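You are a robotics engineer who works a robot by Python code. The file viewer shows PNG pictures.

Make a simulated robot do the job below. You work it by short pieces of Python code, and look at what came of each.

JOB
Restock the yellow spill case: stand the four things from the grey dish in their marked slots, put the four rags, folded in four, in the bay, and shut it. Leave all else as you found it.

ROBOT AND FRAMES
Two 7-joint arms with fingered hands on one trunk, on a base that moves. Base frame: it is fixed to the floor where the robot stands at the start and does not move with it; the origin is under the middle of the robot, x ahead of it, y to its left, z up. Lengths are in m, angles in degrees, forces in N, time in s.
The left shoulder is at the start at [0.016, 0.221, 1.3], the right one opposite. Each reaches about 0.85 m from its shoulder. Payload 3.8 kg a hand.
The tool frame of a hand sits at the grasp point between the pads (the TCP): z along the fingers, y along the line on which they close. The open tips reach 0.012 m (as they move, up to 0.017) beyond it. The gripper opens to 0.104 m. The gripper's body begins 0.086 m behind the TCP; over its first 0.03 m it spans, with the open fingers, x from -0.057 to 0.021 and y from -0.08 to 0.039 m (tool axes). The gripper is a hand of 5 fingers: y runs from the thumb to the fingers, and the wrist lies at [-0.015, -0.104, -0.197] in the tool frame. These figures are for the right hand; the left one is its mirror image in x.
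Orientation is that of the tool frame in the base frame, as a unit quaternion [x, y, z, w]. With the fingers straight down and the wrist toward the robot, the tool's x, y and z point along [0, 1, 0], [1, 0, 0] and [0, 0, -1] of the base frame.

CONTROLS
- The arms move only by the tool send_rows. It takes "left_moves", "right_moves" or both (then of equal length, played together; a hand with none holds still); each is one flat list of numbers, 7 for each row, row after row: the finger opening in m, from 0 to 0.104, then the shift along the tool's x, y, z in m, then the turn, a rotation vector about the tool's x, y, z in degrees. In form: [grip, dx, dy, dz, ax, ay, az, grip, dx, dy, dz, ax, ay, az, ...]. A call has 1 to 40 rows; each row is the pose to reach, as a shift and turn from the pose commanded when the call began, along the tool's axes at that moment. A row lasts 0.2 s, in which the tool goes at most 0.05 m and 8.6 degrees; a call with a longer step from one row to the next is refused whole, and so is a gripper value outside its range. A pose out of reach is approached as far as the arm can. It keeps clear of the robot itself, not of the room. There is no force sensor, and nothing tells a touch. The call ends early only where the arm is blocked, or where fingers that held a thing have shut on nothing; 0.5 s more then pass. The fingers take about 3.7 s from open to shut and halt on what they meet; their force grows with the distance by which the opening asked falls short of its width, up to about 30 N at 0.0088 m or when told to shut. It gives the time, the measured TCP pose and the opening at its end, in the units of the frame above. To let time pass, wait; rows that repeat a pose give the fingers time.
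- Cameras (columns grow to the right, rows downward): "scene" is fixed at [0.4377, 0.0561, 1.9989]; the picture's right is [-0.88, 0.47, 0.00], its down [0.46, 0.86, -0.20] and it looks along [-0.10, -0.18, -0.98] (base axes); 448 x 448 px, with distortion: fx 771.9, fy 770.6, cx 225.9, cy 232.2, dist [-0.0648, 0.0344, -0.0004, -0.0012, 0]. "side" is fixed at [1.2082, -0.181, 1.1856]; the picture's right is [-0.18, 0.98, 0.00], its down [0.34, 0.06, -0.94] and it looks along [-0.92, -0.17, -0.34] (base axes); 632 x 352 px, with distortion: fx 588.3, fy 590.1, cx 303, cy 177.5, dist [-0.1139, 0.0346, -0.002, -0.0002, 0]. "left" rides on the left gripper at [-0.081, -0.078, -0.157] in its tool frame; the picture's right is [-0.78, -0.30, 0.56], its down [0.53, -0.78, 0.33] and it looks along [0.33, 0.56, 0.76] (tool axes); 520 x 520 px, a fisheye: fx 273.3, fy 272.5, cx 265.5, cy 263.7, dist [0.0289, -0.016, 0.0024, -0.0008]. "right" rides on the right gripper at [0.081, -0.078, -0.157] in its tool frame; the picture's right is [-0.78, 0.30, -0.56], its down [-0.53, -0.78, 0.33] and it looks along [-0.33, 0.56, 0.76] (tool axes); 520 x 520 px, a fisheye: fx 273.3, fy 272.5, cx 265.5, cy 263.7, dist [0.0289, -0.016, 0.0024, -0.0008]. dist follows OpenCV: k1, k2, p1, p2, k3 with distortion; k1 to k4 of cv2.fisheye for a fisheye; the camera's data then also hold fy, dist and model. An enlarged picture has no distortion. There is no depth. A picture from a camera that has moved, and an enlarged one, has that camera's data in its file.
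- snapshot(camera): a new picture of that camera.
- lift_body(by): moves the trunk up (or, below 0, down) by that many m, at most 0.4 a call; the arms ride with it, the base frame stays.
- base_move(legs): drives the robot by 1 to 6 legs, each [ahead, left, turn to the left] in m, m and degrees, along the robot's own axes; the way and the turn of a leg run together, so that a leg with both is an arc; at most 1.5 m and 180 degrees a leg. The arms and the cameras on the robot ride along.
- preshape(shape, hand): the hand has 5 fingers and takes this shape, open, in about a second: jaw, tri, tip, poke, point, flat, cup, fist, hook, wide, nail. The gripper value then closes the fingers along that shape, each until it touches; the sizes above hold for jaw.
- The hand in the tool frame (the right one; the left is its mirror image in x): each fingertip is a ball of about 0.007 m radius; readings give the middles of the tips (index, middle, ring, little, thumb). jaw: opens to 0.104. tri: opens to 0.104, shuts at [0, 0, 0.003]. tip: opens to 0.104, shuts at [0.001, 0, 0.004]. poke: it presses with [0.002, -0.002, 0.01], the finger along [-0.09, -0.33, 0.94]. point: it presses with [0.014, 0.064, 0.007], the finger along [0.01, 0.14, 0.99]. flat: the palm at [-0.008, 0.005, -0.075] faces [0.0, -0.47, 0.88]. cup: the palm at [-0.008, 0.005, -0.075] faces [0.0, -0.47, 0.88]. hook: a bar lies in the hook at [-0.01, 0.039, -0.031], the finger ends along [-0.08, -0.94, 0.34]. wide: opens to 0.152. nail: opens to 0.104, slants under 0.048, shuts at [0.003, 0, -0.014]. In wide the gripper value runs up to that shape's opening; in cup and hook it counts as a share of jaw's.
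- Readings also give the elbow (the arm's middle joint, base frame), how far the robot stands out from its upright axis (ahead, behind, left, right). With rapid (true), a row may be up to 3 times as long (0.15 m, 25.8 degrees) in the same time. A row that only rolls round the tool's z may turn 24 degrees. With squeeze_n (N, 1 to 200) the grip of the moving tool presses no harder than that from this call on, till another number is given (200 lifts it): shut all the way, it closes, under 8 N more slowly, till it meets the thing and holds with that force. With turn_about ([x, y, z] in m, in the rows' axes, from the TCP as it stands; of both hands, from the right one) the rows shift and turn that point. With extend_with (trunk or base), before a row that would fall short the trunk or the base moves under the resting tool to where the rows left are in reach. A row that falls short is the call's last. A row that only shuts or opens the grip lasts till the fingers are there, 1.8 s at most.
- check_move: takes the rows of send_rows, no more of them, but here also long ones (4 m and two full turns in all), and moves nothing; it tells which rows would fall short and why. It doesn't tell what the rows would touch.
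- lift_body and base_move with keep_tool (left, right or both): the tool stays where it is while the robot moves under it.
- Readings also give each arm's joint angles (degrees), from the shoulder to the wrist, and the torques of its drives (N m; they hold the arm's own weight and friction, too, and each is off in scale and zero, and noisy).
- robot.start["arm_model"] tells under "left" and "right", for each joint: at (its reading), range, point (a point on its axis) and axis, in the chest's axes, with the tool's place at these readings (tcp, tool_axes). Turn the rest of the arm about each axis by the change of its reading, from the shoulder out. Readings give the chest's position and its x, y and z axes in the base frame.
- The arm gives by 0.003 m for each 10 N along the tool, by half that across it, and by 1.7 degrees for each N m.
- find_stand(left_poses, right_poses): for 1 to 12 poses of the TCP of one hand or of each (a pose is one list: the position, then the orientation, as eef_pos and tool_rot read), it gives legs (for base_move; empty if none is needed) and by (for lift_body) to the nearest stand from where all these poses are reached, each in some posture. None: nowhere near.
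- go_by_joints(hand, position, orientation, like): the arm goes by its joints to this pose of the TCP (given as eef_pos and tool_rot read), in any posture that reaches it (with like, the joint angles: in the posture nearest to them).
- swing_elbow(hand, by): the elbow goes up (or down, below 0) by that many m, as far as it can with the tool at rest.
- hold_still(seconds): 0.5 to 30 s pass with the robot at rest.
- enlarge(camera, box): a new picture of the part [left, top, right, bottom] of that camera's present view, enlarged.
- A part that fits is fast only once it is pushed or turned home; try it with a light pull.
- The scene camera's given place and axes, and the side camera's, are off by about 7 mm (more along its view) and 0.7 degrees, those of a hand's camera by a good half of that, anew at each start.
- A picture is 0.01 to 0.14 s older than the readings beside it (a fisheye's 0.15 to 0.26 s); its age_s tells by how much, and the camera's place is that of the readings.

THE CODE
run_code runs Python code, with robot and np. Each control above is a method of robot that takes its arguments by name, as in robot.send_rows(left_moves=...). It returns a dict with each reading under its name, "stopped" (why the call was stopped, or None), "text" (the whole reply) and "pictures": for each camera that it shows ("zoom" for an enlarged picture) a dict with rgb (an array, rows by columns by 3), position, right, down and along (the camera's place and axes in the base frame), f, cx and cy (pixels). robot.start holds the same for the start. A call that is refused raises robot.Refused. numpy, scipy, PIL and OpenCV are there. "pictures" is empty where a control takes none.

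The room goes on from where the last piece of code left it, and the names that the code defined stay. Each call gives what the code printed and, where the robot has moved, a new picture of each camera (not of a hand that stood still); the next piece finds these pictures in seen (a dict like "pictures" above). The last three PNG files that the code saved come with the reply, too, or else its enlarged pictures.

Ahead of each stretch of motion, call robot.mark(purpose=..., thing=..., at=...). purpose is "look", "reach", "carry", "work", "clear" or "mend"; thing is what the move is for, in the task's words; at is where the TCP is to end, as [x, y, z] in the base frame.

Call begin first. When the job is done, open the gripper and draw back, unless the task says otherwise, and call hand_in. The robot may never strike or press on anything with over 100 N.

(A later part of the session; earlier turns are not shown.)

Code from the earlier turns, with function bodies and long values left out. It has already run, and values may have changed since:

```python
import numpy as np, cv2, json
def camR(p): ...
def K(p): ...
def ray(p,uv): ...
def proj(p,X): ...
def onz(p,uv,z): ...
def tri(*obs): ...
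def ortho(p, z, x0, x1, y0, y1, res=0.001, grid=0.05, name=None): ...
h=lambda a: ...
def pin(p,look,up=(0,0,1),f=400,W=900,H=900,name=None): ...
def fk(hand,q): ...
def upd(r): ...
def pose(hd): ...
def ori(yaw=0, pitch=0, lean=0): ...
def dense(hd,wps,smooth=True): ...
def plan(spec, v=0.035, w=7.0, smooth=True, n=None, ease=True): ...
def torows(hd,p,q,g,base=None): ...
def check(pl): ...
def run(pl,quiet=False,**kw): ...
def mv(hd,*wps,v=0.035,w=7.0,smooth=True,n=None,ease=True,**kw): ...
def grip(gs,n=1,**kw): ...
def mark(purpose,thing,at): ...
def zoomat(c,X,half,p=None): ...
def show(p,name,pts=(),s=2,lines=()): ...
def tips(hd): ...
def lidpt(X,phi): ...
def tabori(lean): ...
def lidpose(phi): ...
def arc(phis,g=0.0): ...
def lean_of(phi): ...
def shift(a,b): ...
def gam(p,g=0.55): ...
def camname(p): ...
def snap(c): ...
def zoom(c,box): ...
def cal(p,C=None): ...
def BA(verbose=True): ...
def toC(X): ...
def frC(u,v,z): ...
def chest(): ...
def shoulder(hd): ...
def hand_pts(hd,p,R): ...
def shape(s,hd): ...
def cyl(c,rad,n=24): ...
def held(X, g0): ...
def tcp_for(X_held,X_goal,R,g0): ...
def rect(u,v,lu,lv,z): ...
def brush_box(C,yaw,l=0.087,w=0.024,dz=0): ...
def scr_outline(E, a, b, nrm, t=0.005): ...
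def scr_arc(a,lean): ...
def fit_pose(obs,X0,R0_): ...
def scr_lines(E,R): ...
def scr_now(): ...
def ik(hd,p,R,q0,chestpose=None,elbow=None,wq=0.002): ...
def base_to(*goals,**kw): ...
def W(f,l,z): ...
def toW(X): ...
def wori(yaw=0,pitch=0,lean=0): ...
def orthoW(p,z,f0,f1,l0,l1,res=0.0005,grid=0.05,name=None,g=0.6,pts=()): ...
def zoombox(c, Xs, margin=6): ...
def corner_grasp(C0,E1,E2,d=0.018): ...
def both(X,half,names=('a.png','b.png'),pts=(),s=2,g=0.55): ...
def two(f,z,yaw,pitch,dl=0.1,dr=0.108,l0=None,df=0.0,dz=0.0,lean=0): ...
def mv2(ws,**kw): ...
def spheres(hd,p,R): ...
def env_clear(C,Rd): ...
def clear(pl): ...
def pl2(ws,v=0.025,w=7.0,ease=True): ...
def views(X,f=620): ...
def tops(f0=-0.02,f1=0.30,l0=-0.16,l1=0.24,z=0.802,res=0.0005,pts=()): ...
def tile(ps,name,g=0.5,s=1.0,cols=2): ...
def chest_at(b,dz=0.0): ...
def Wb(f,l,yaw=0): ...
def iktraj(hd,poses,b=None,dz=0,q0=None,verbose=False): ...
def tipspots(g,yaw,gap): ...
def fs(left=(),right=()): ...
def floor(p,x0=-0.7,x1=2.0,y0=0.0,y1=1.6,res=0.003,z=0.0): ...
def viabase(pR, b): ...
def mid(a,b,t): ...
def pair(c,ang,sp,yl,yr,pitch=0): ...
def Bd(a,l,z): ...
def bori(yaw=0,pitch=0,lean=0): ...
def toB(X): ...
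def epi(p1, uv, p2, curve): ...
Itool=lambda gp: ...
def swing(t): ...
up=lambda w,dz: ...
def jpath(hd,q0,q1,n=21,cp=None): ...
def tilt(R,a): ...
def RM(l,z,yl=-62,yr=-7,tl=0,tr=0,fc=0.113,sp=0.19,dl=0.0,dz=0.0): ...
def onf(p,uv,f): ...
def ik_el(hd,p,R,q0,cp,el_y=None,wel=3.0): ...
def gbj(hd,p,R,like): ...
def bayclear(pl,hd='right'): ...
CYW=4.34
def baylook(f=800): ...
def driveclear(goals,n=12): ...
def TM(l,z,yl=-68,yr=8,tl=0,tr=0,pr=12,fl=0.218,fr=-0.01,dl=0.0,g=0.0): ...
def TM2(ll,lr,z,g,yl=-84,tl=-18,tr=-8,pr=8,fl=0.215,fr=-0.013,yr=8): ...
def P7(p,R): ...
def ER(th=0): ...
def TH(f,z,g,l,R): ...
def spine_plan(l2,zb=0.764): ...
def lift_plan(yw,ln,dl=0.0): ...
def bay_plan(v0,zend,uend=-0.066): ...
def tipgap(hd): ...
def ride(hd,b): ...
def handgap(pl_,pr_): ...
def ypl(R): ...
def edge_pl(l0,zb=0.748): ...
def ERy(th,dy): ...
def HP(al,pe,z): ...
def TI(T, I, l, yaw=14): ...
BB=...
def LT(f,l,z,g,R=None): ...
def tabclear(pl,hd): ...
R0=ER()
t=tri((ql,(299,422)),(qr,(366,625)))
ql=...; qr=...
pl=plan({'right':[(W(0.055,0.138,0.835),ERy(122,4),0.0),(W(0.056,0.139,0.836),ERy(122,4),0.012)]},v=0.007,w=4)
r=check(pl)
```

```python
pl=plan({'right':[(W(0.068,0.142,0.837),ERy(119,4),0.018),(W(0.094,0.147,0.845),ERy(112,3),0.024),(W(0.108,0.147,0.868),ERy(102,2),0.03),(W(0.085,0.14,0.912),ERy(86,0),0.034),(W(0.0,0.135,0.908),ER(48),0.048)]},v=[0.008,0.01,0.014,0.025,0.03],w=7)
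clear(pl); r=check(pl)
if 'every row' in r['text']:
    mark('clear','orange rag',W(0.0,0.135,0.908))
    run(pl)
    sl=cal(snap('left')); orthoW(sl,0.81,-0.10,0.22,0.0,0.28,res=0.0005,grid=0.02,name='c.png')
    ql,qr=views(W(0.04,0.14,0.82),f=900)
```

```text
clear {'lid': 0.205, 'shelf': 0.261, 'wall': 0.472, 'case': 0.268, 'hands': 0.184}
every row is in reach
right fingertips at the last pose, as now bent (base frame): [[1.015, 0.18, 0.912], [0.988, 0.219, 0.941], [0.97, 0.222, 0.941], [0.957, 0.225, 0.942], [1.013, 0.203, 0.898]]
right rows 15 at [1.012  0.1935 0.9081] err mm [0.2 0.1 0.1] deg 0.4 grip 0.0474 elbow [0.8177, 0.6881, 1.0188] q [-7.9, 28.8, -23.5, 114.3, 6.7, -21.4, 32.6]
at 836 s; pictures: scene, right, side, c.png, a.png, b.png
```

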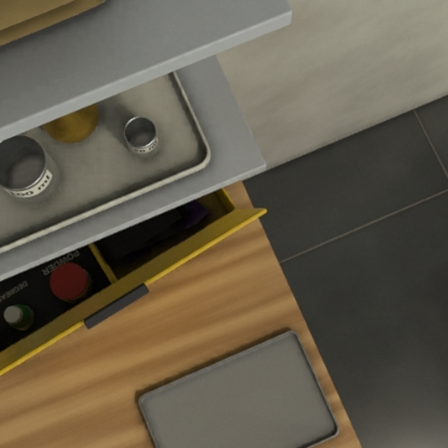

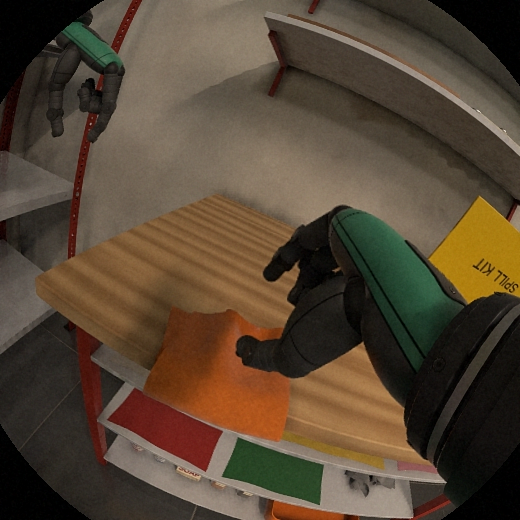

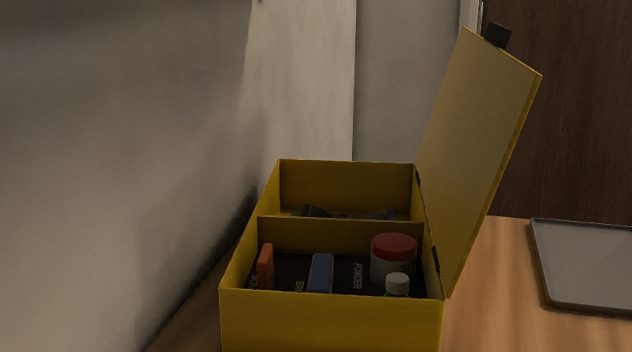

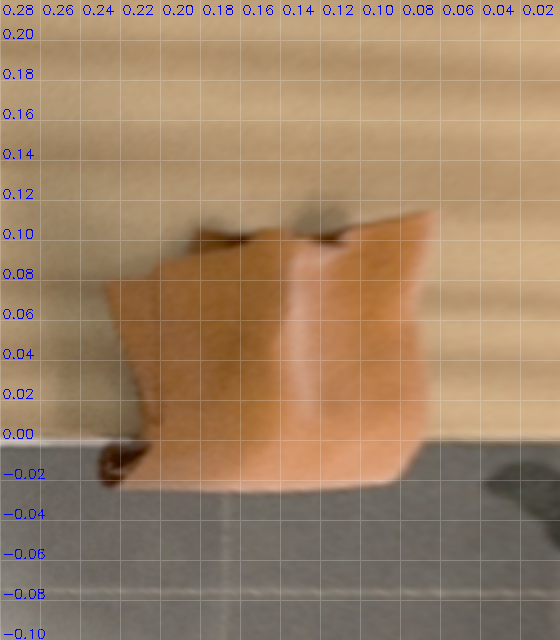

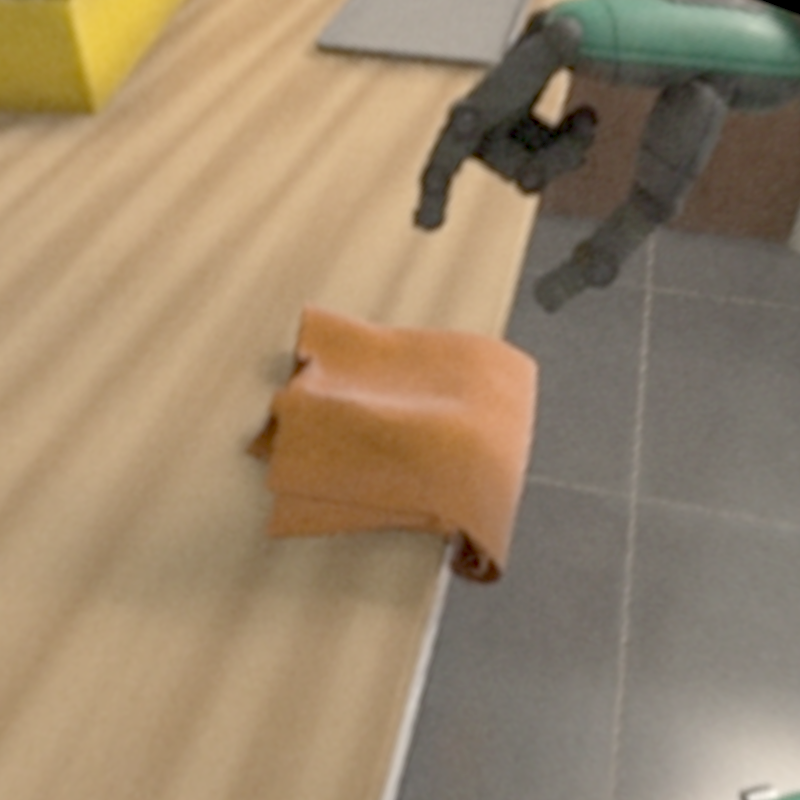

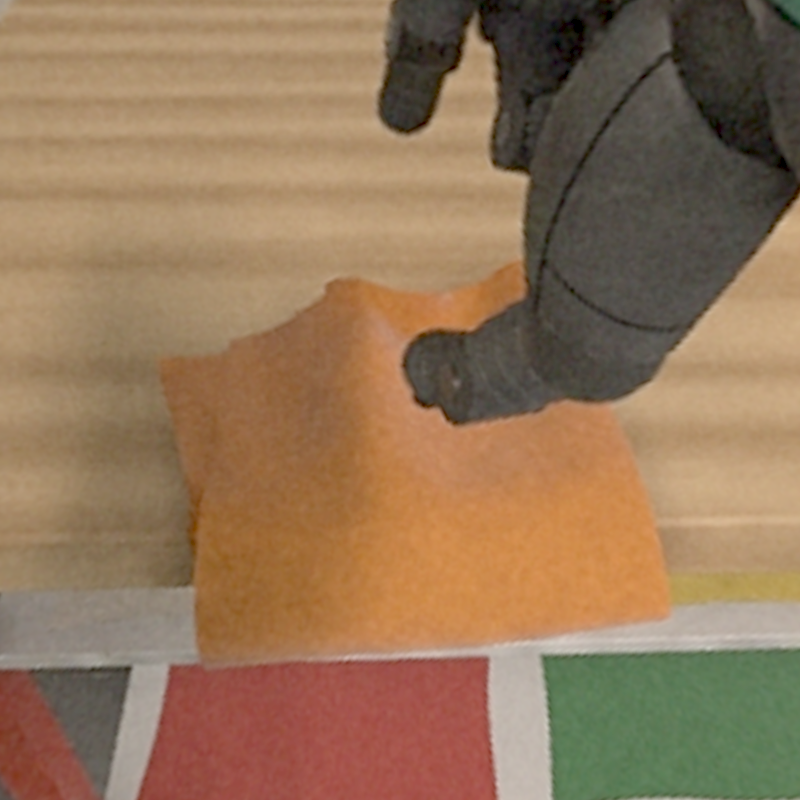

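```python
l2=0.145; zb=0.762
pl=plan({'right':[(W(-0.048,l2-0.005,0.862),ER(18),0.056),TH(-0.056,zb+0.006,0.06,l2-0.003,ER(2))]},v=[0.035,0.03],w=8)
clear(pl); r=check(pl)
if 'every row' in r['text']:
    mark('reach','orange rag',W(-0.005,l2,0.82))
    run(pl)
    zl,zr=both(W(-0.01,0.15,0.805),85,g=0.5)
```

```text
clear {'lid': 0.358, 'shelf': 0.439, 'wall': 0.638, 'case': 0.395, 'hands': 0.247}
every row is in reach
right fingertips at the last pose, as now bent (base frame): [[1.027, 0.235, 0.834], [1.001, 0.286, 0.811], [0.983, 0.289, 0.81], [0.97, 0.292, 0.809], [1.024, 0.248, 0.775]]
right rows 7 at [1.0244 0.2441 0.8055] err mm [ 0.8 -0.8 -0. ] deg 0.6 grip 0.0574 elbow [0.9259, 0.6611, 0.9879] q [-5.3, 5.5, -17.4, 54.8, -6.5, 70.0, 9.8]
at 838 s; pictures: scene, right, side, a.png, b.png
```

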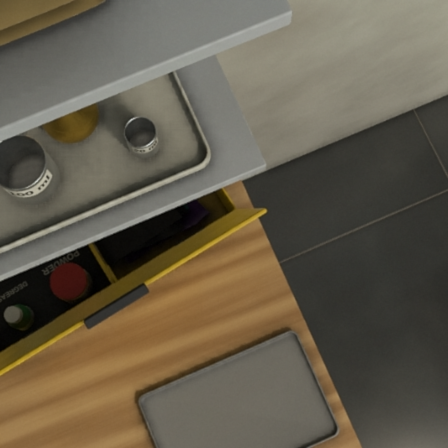

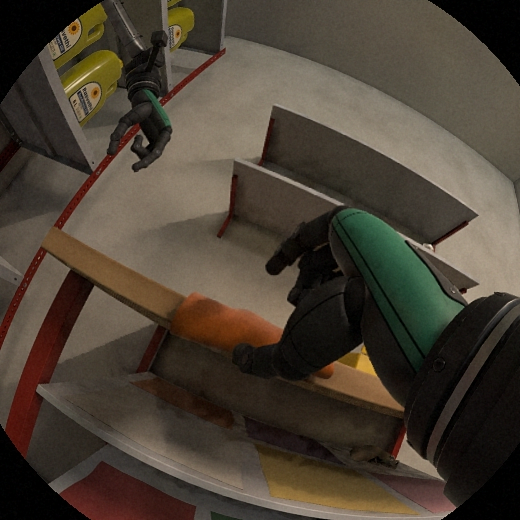

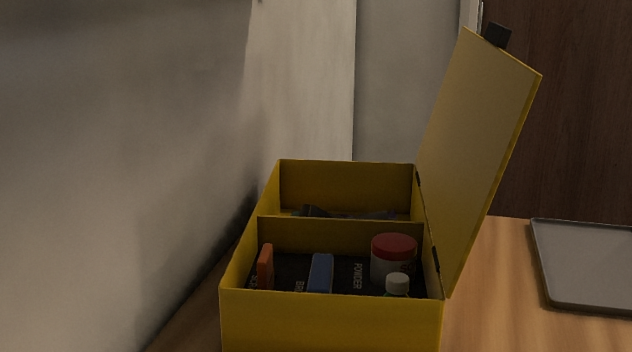

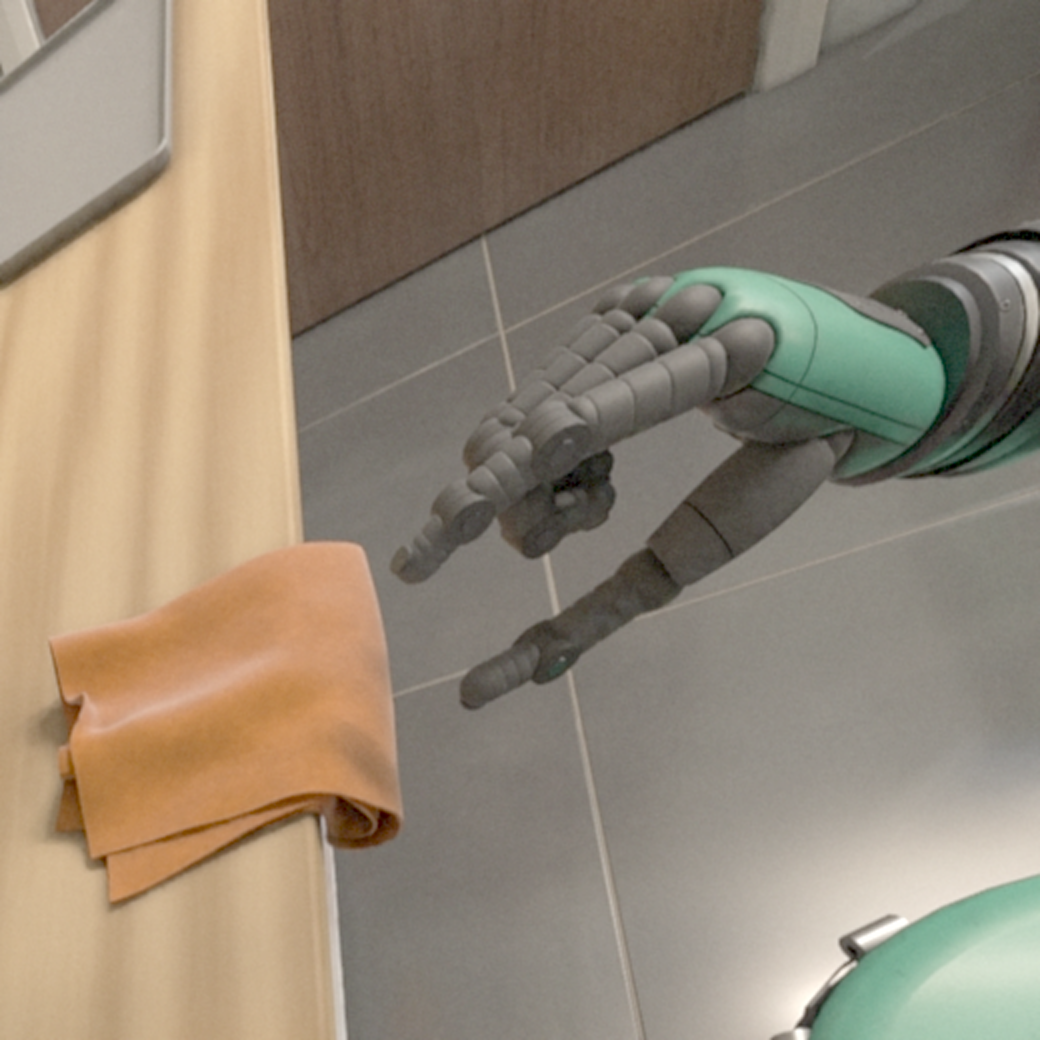

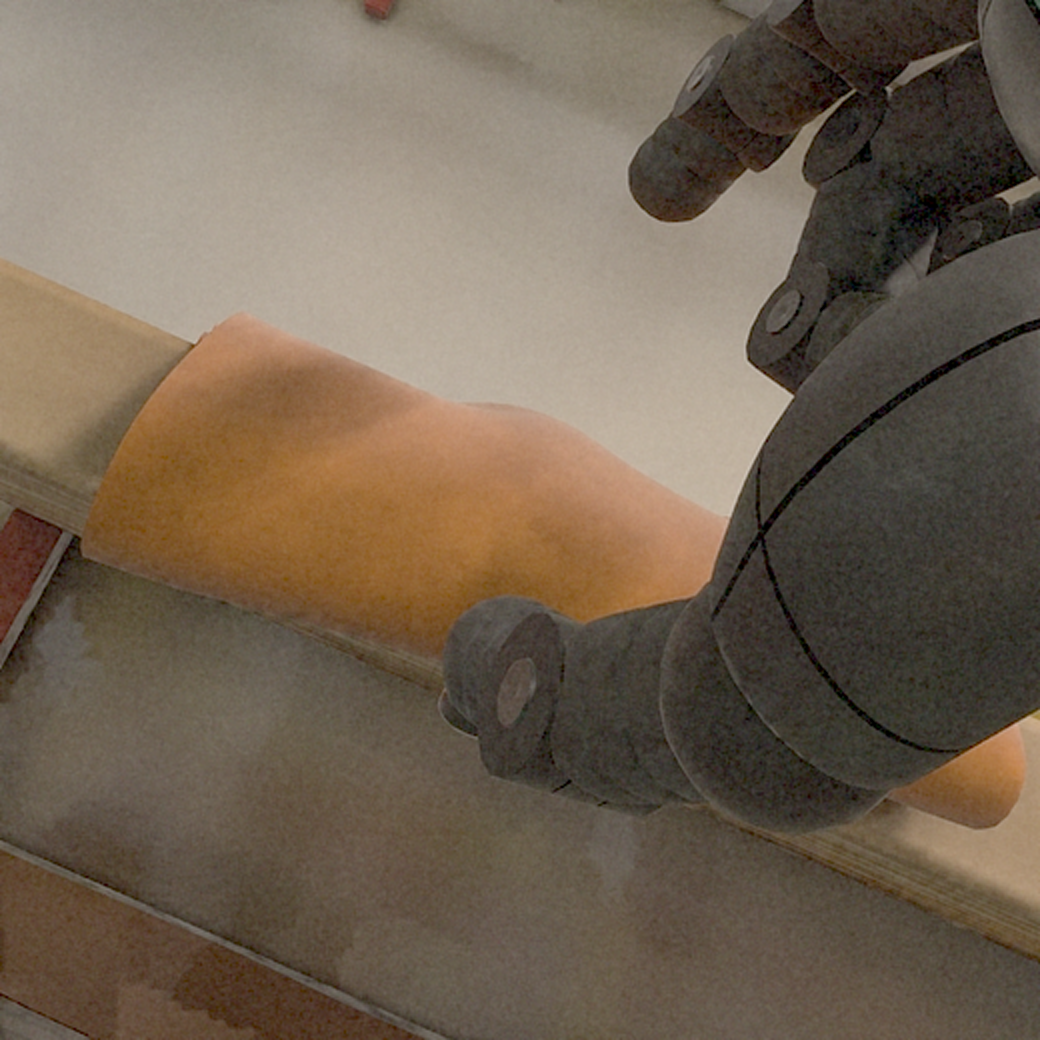

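```python
for uv in ((85,557),(250,606),(430,655),(985,828)):
    print(uv,toW(onf(zr,h(uv),-0.012)).round(3))
zb=0.755; l2=0.14
wp=[TH(-0.036,zb,0.066,l2,ER(2)),TH(-0.011,zb,0.066,l2,ER(2)),TH(-0.008,zb+0.018,0.052,l2,R0),TH(-0.009,0.797,0.032,l2,R0),TH(-0.007,0.804,0.026,l2,R0)]
pl=plan({'right':wp},v=[0.014,0.012,0.008,0.008,0.006],w=8)
clear(pl); r=check(pl)
if 'every row' in r['text']:
    run(pl)
    zl,zr=both(W(-0.01,0.145,0.815),75,g=0.5)
```

```text
(85, 557) [-0.012  0.201  0.762]
(250, 606) [-0.012  0.177  0.765]
(430, 655) [-0.012  0.15   0.77 ]
(985, 828) [-0.012  0.065  0.78 ]
clear {'lid': 0.41, 'shelf': 0.535, 'wall': 0.649, 'case': 0.417, 'hands': 0.282}
every row is in reach
right fingertips at the last pose, as now bent (base frame): [[1.02, 0.19, 0.86], [0.994, 0.242, 0.829], [0.976, 0.245, 0.828], [0.963, 0.249, 0.827], [1.016, 0.204, 0.788]]
right rows 11 at [1.0166 0.2007 0.8243] err mm [-0.6  0.4 -0.6] deg 0.3 grip 0.0301 elbow [0.922, 0.6321, 0.9888] q [0.3, 5.5, -17.4, 53.2, -6.6, 67.4, 11.1]
at 841 s; pictures: scene, right, side, a.png, b.png
```

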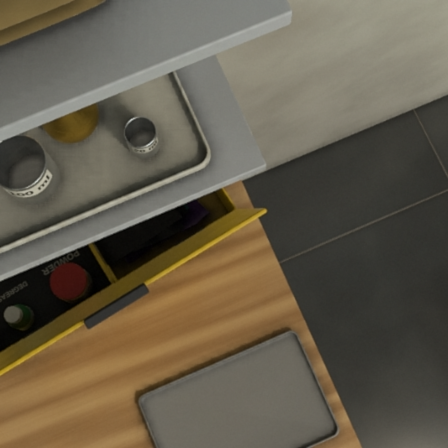

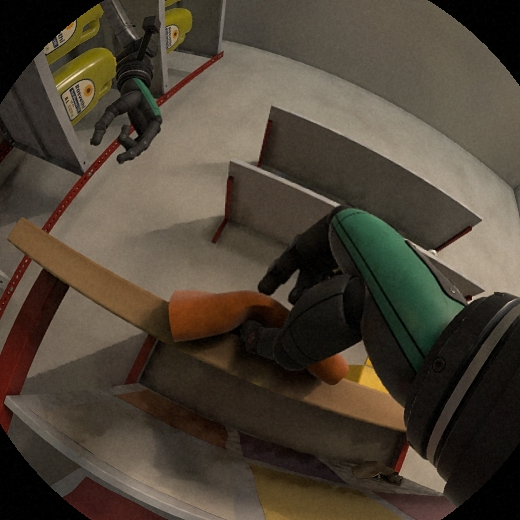

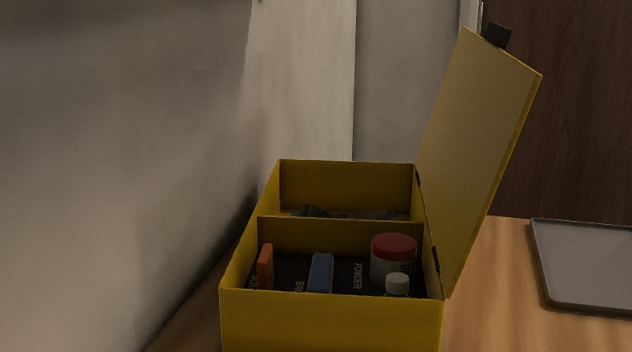

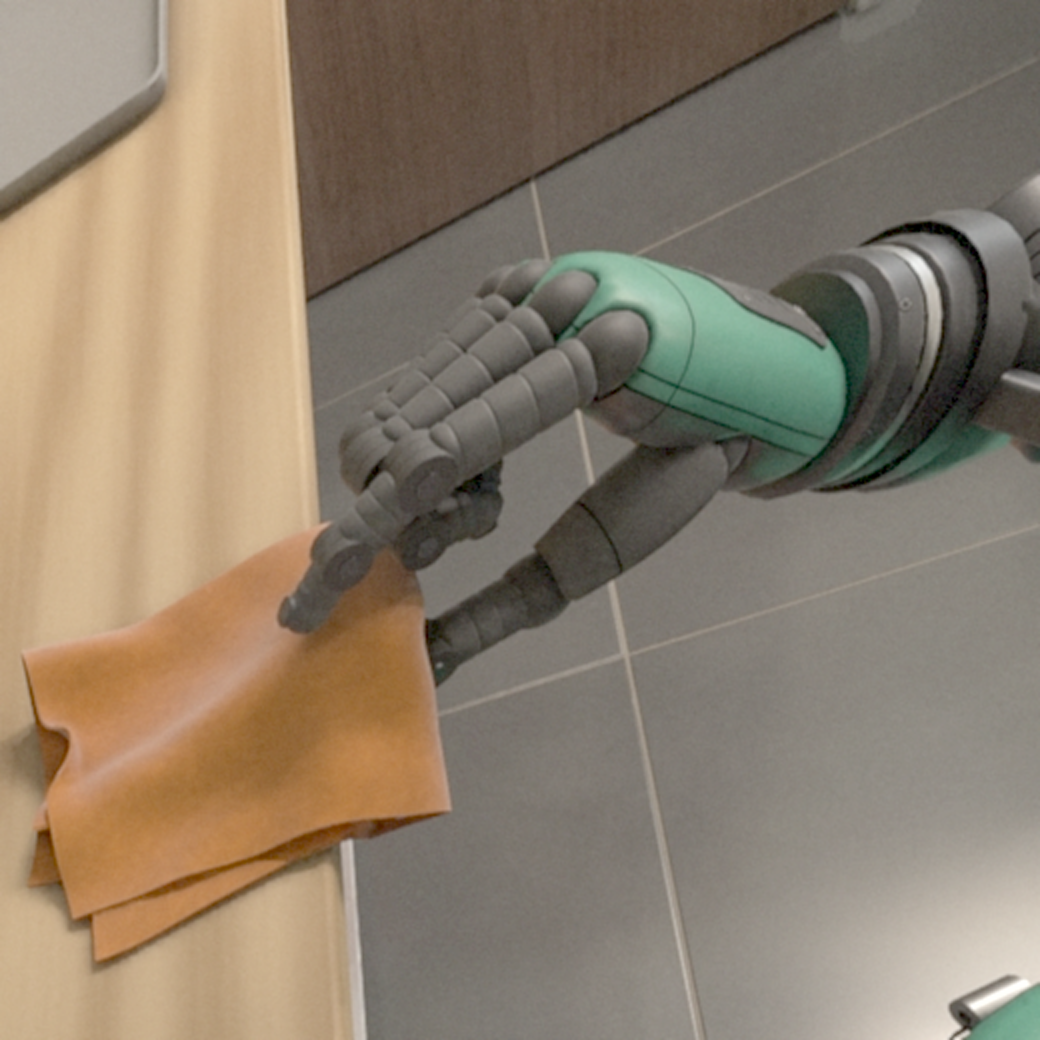

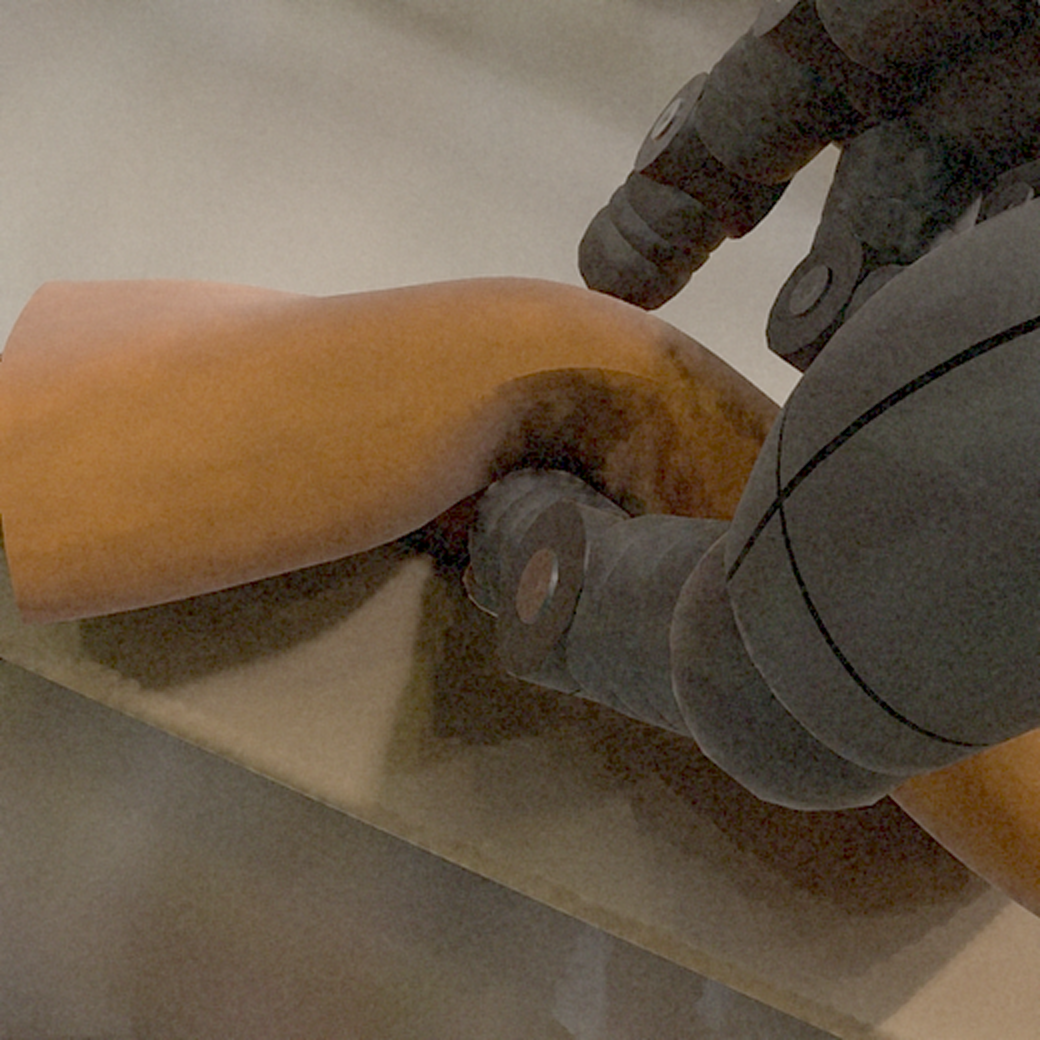

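```python
grip({'right':0.0},squeeze_n=10)
print('gap',tipgap('right'))
zl,zr=both(W(-0.01,0.145,0.815),75,g=0.5,s=1.5)
pl=lift_plan(11,0); clear(pl); r=check(pl)
```

```text
{'right': 0.0}
gap 0.0149
clear {'lid': 0.3, 'shelf': 0.401, 'wall': 0.637, 'case': 0.384, 'hands': 0.244}
every row is in reach
right fingertips at the last pose, as now bent (base frame): [[0.766, 0.263, 0.982], [0.753, 0.287, 1.036], [0.737, 0.293, 1.043], [0.726, 0.295, 1.049], [0.762, 0.276, 0.98]]
at 843 s; pictures: scene, right, side, a.png, b.png
```

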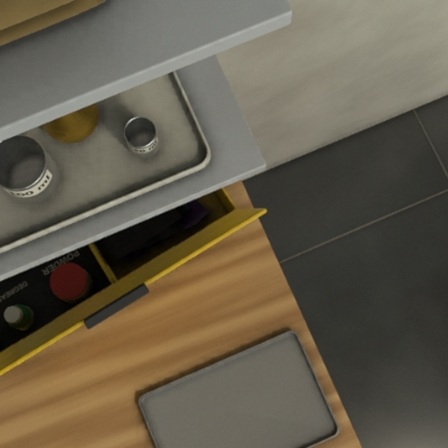

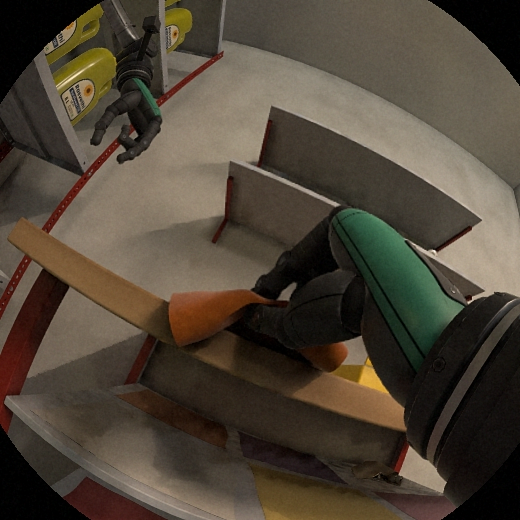

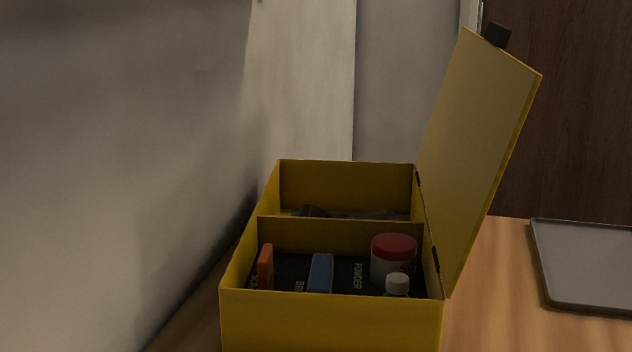

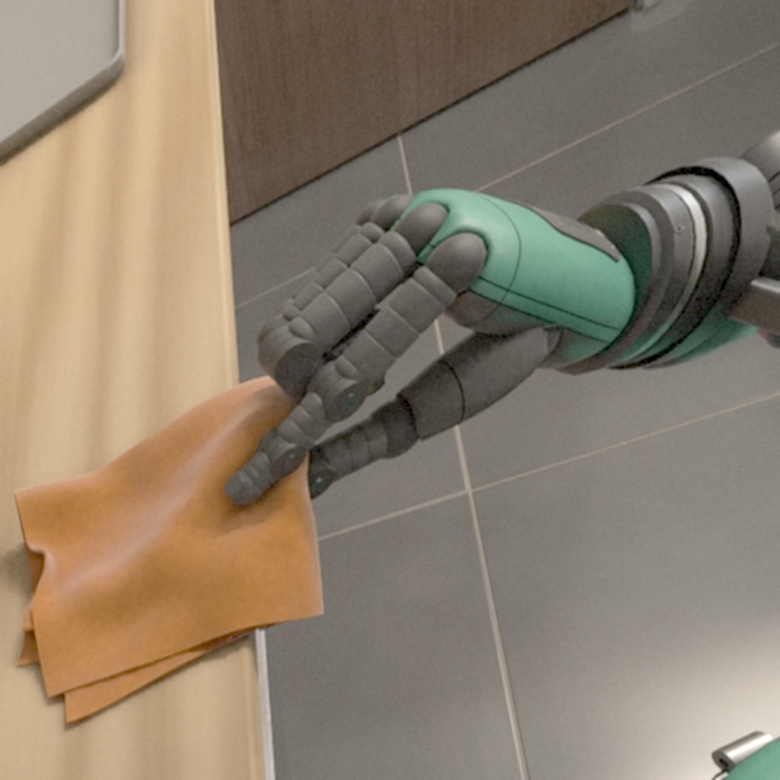

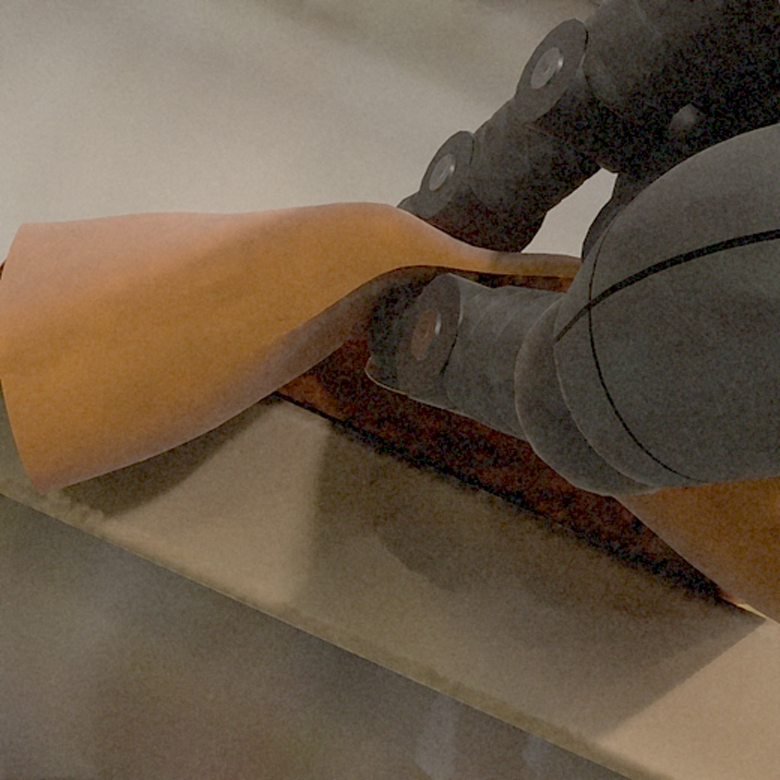

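```python
mark('carry','orange rag',frC(-0.068,-0.003,0.87))
run(pl)
print('gap',tipgap('right'))
driveclear([(0.33,0.58,-90),BB])
print(toC(ride('right',BB)[0]),ride('left',BB)[0])
X=pose('right')[0]+[0,0,-0.04]
zl,zr=both(X,70,g=0.5,s=1.5)
```

```text
right rows 15 at [0.76   0.2685 0.9862] err mm [ 0.6 -1.1  1.2] deg 0.3 grip 0.0 elbow [0.7841, 0.7339, 1.0499] q [-19.0, 33.9, 20.1, 128.9, 37.6, -59.7, 4.0]
gap 0.0152
{'llid': 0.094, 'lshelf': 0.208, 'lwall': 0.422, 'lcase': 0.184, 'rlid': 0.105, 'rshelf': 0.045, 'rwall': 0.056, 'rcase': 0.089, 'leg': 0.404, 'corner': 0.331}
[-0.2373  0.0197  0.9862] [0.3789 0.2924 0.9594]
at 848 s; pictures: scene, right, side, a.png, b.png
```

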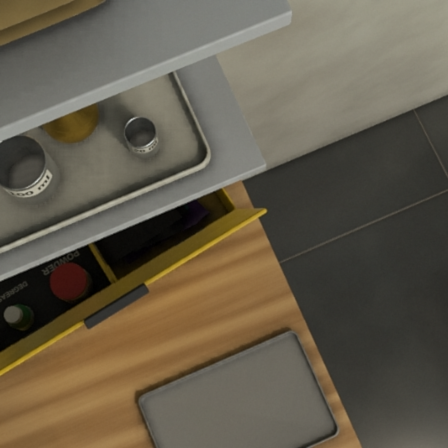

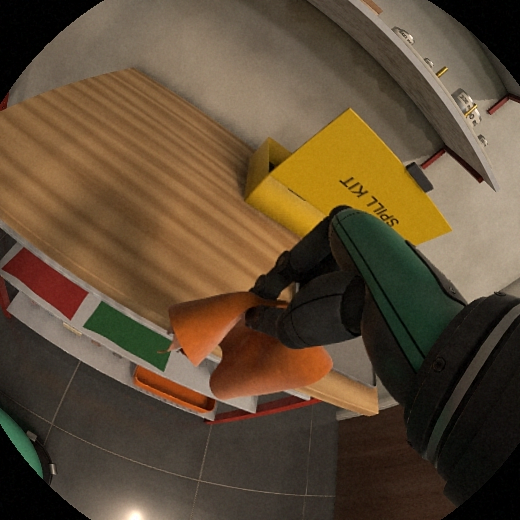

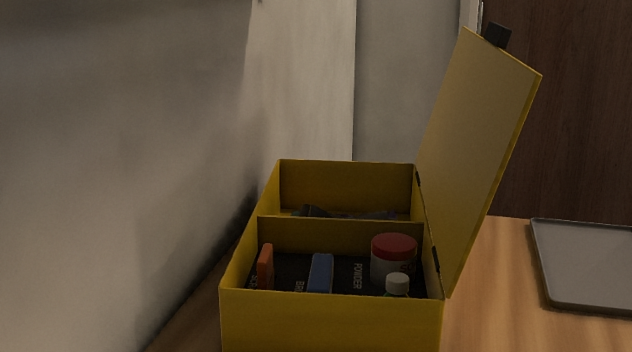

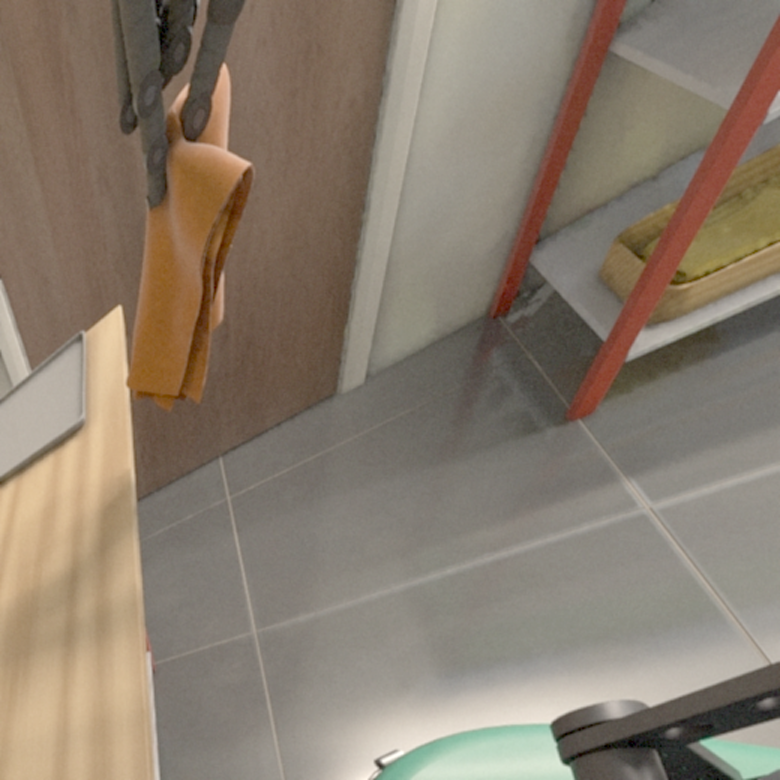

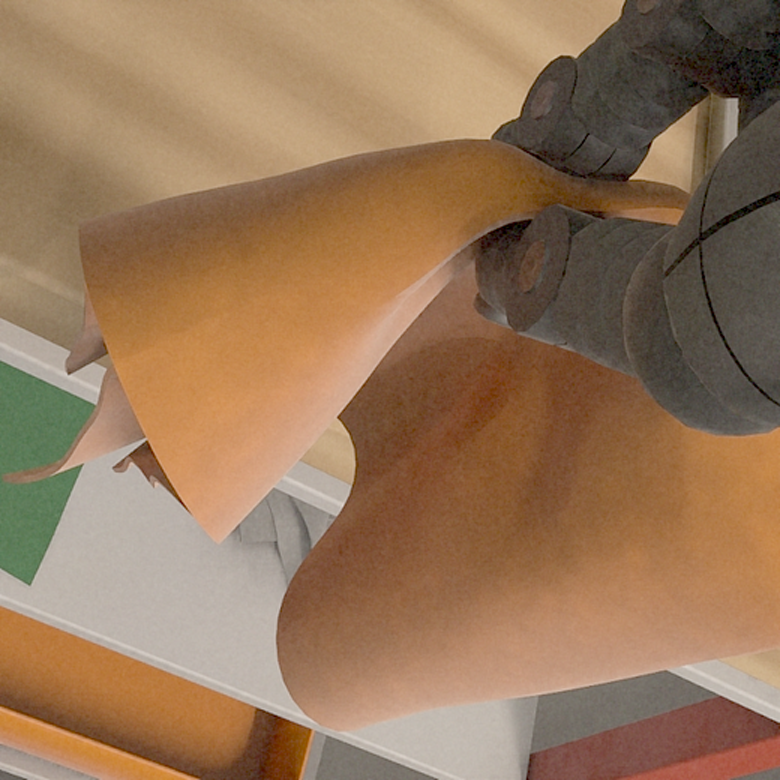

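```python
base_to((0.33,0.58,-90),BB)
print('gap',tipgap('right'),toC(pose('right')[0]),ypl(pose('right')[1]))
qr,zs=baylook(700)
```

```text
base [-0.1294, 0.0797, 1.0] R [0.3002, -0.2519, 0.9865] L [0.3792, 0.2985, 0.9596]
gap 0.0148 [-0.2278  0.0243  0.9865] [99.3 15.1  0.4]
at 858 s; pictures: scene, right, left, side, a.png, b.png
```

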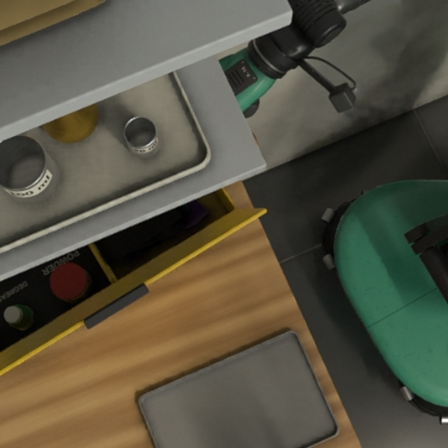

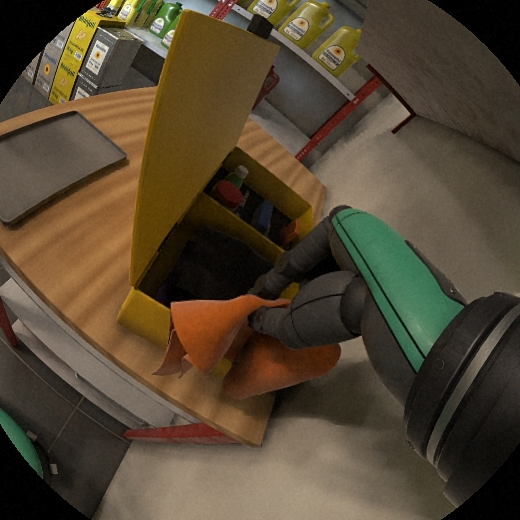

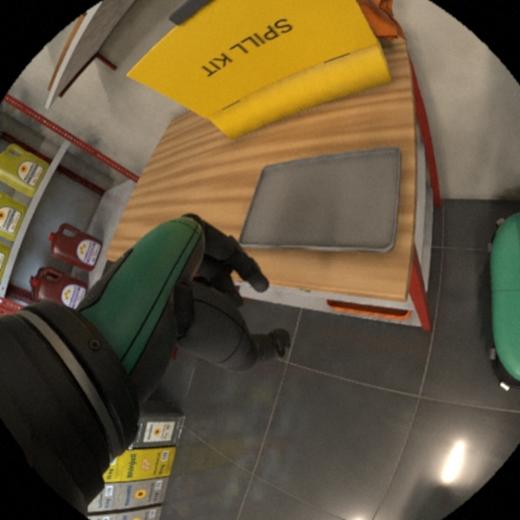

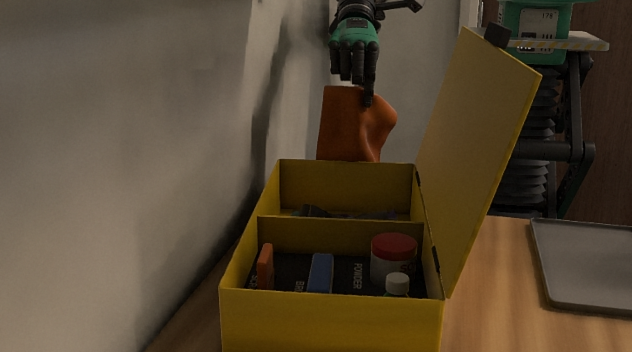

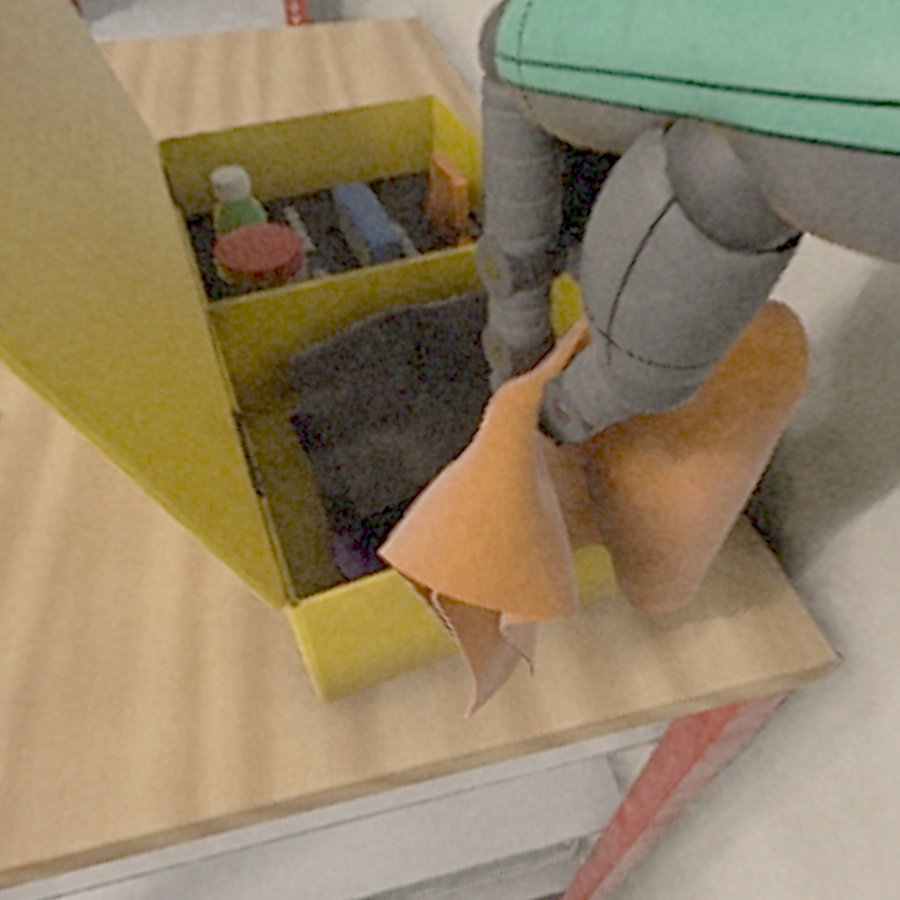

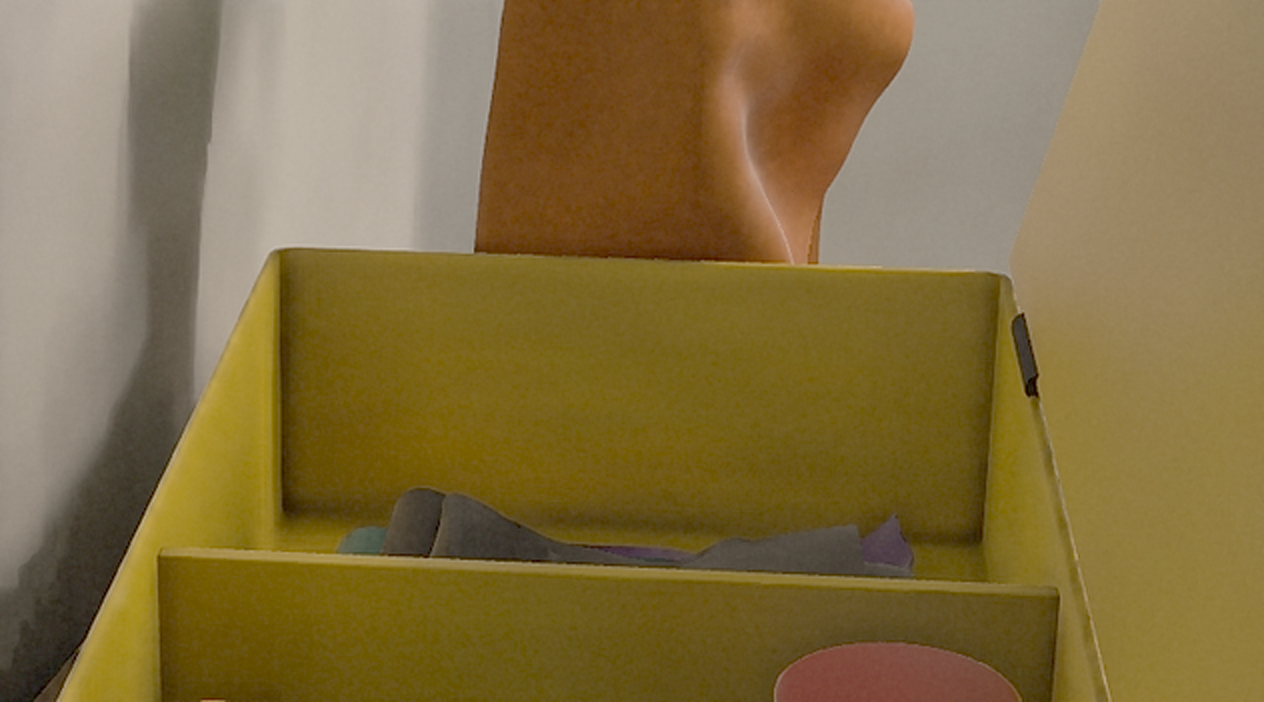

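```python
wp=[(frC(-0.205,0.006,0.975),ori(CYW-3,14),0.0),(frC(-0.172,-0.002,0.961),ori(CYW-5,13),0.0),(frC(-0.128,-0.002,0.933),ori(CYW-6,8),0.0),(frC(-0.094,-0.002,0.904),ori(CYW-7,2),0.0)]
pl=plan({'right':wp},v=0.016)
bayclear(pl); r=check(pl)
if 'every row' in r['text']:
    run(pl); qr,zs=baylook(800)
```

```text
{'lid': 0.038, 'shelf': 0.047, 'wall': 0.055, 'near': 0.058, 'div': 0.069, 'sides': 0.067}
every row is in reach
right fingertips at the last pose, as now bent (base frame): [[0.44, -0.263, 0.9], [0.431, -0.278, 0.963], [0.428, -0.294, 0.969], [0.427, -0.306, 0.974], [0.428, -0.271, 0.899]]
right rows 12 at [ 0.4355 -0.2693  0.9031] err mm [-0.1 -1.3 -0.9] deg 0.3 grip 0.0 elbow [-0.0028, -0.284, 1.049] q [18.8, 30.8, -4.4, 87.6, 27.4, -63.9, 6.5]
at 861 s; pictures: scene, right, side, a.png, b.png
```

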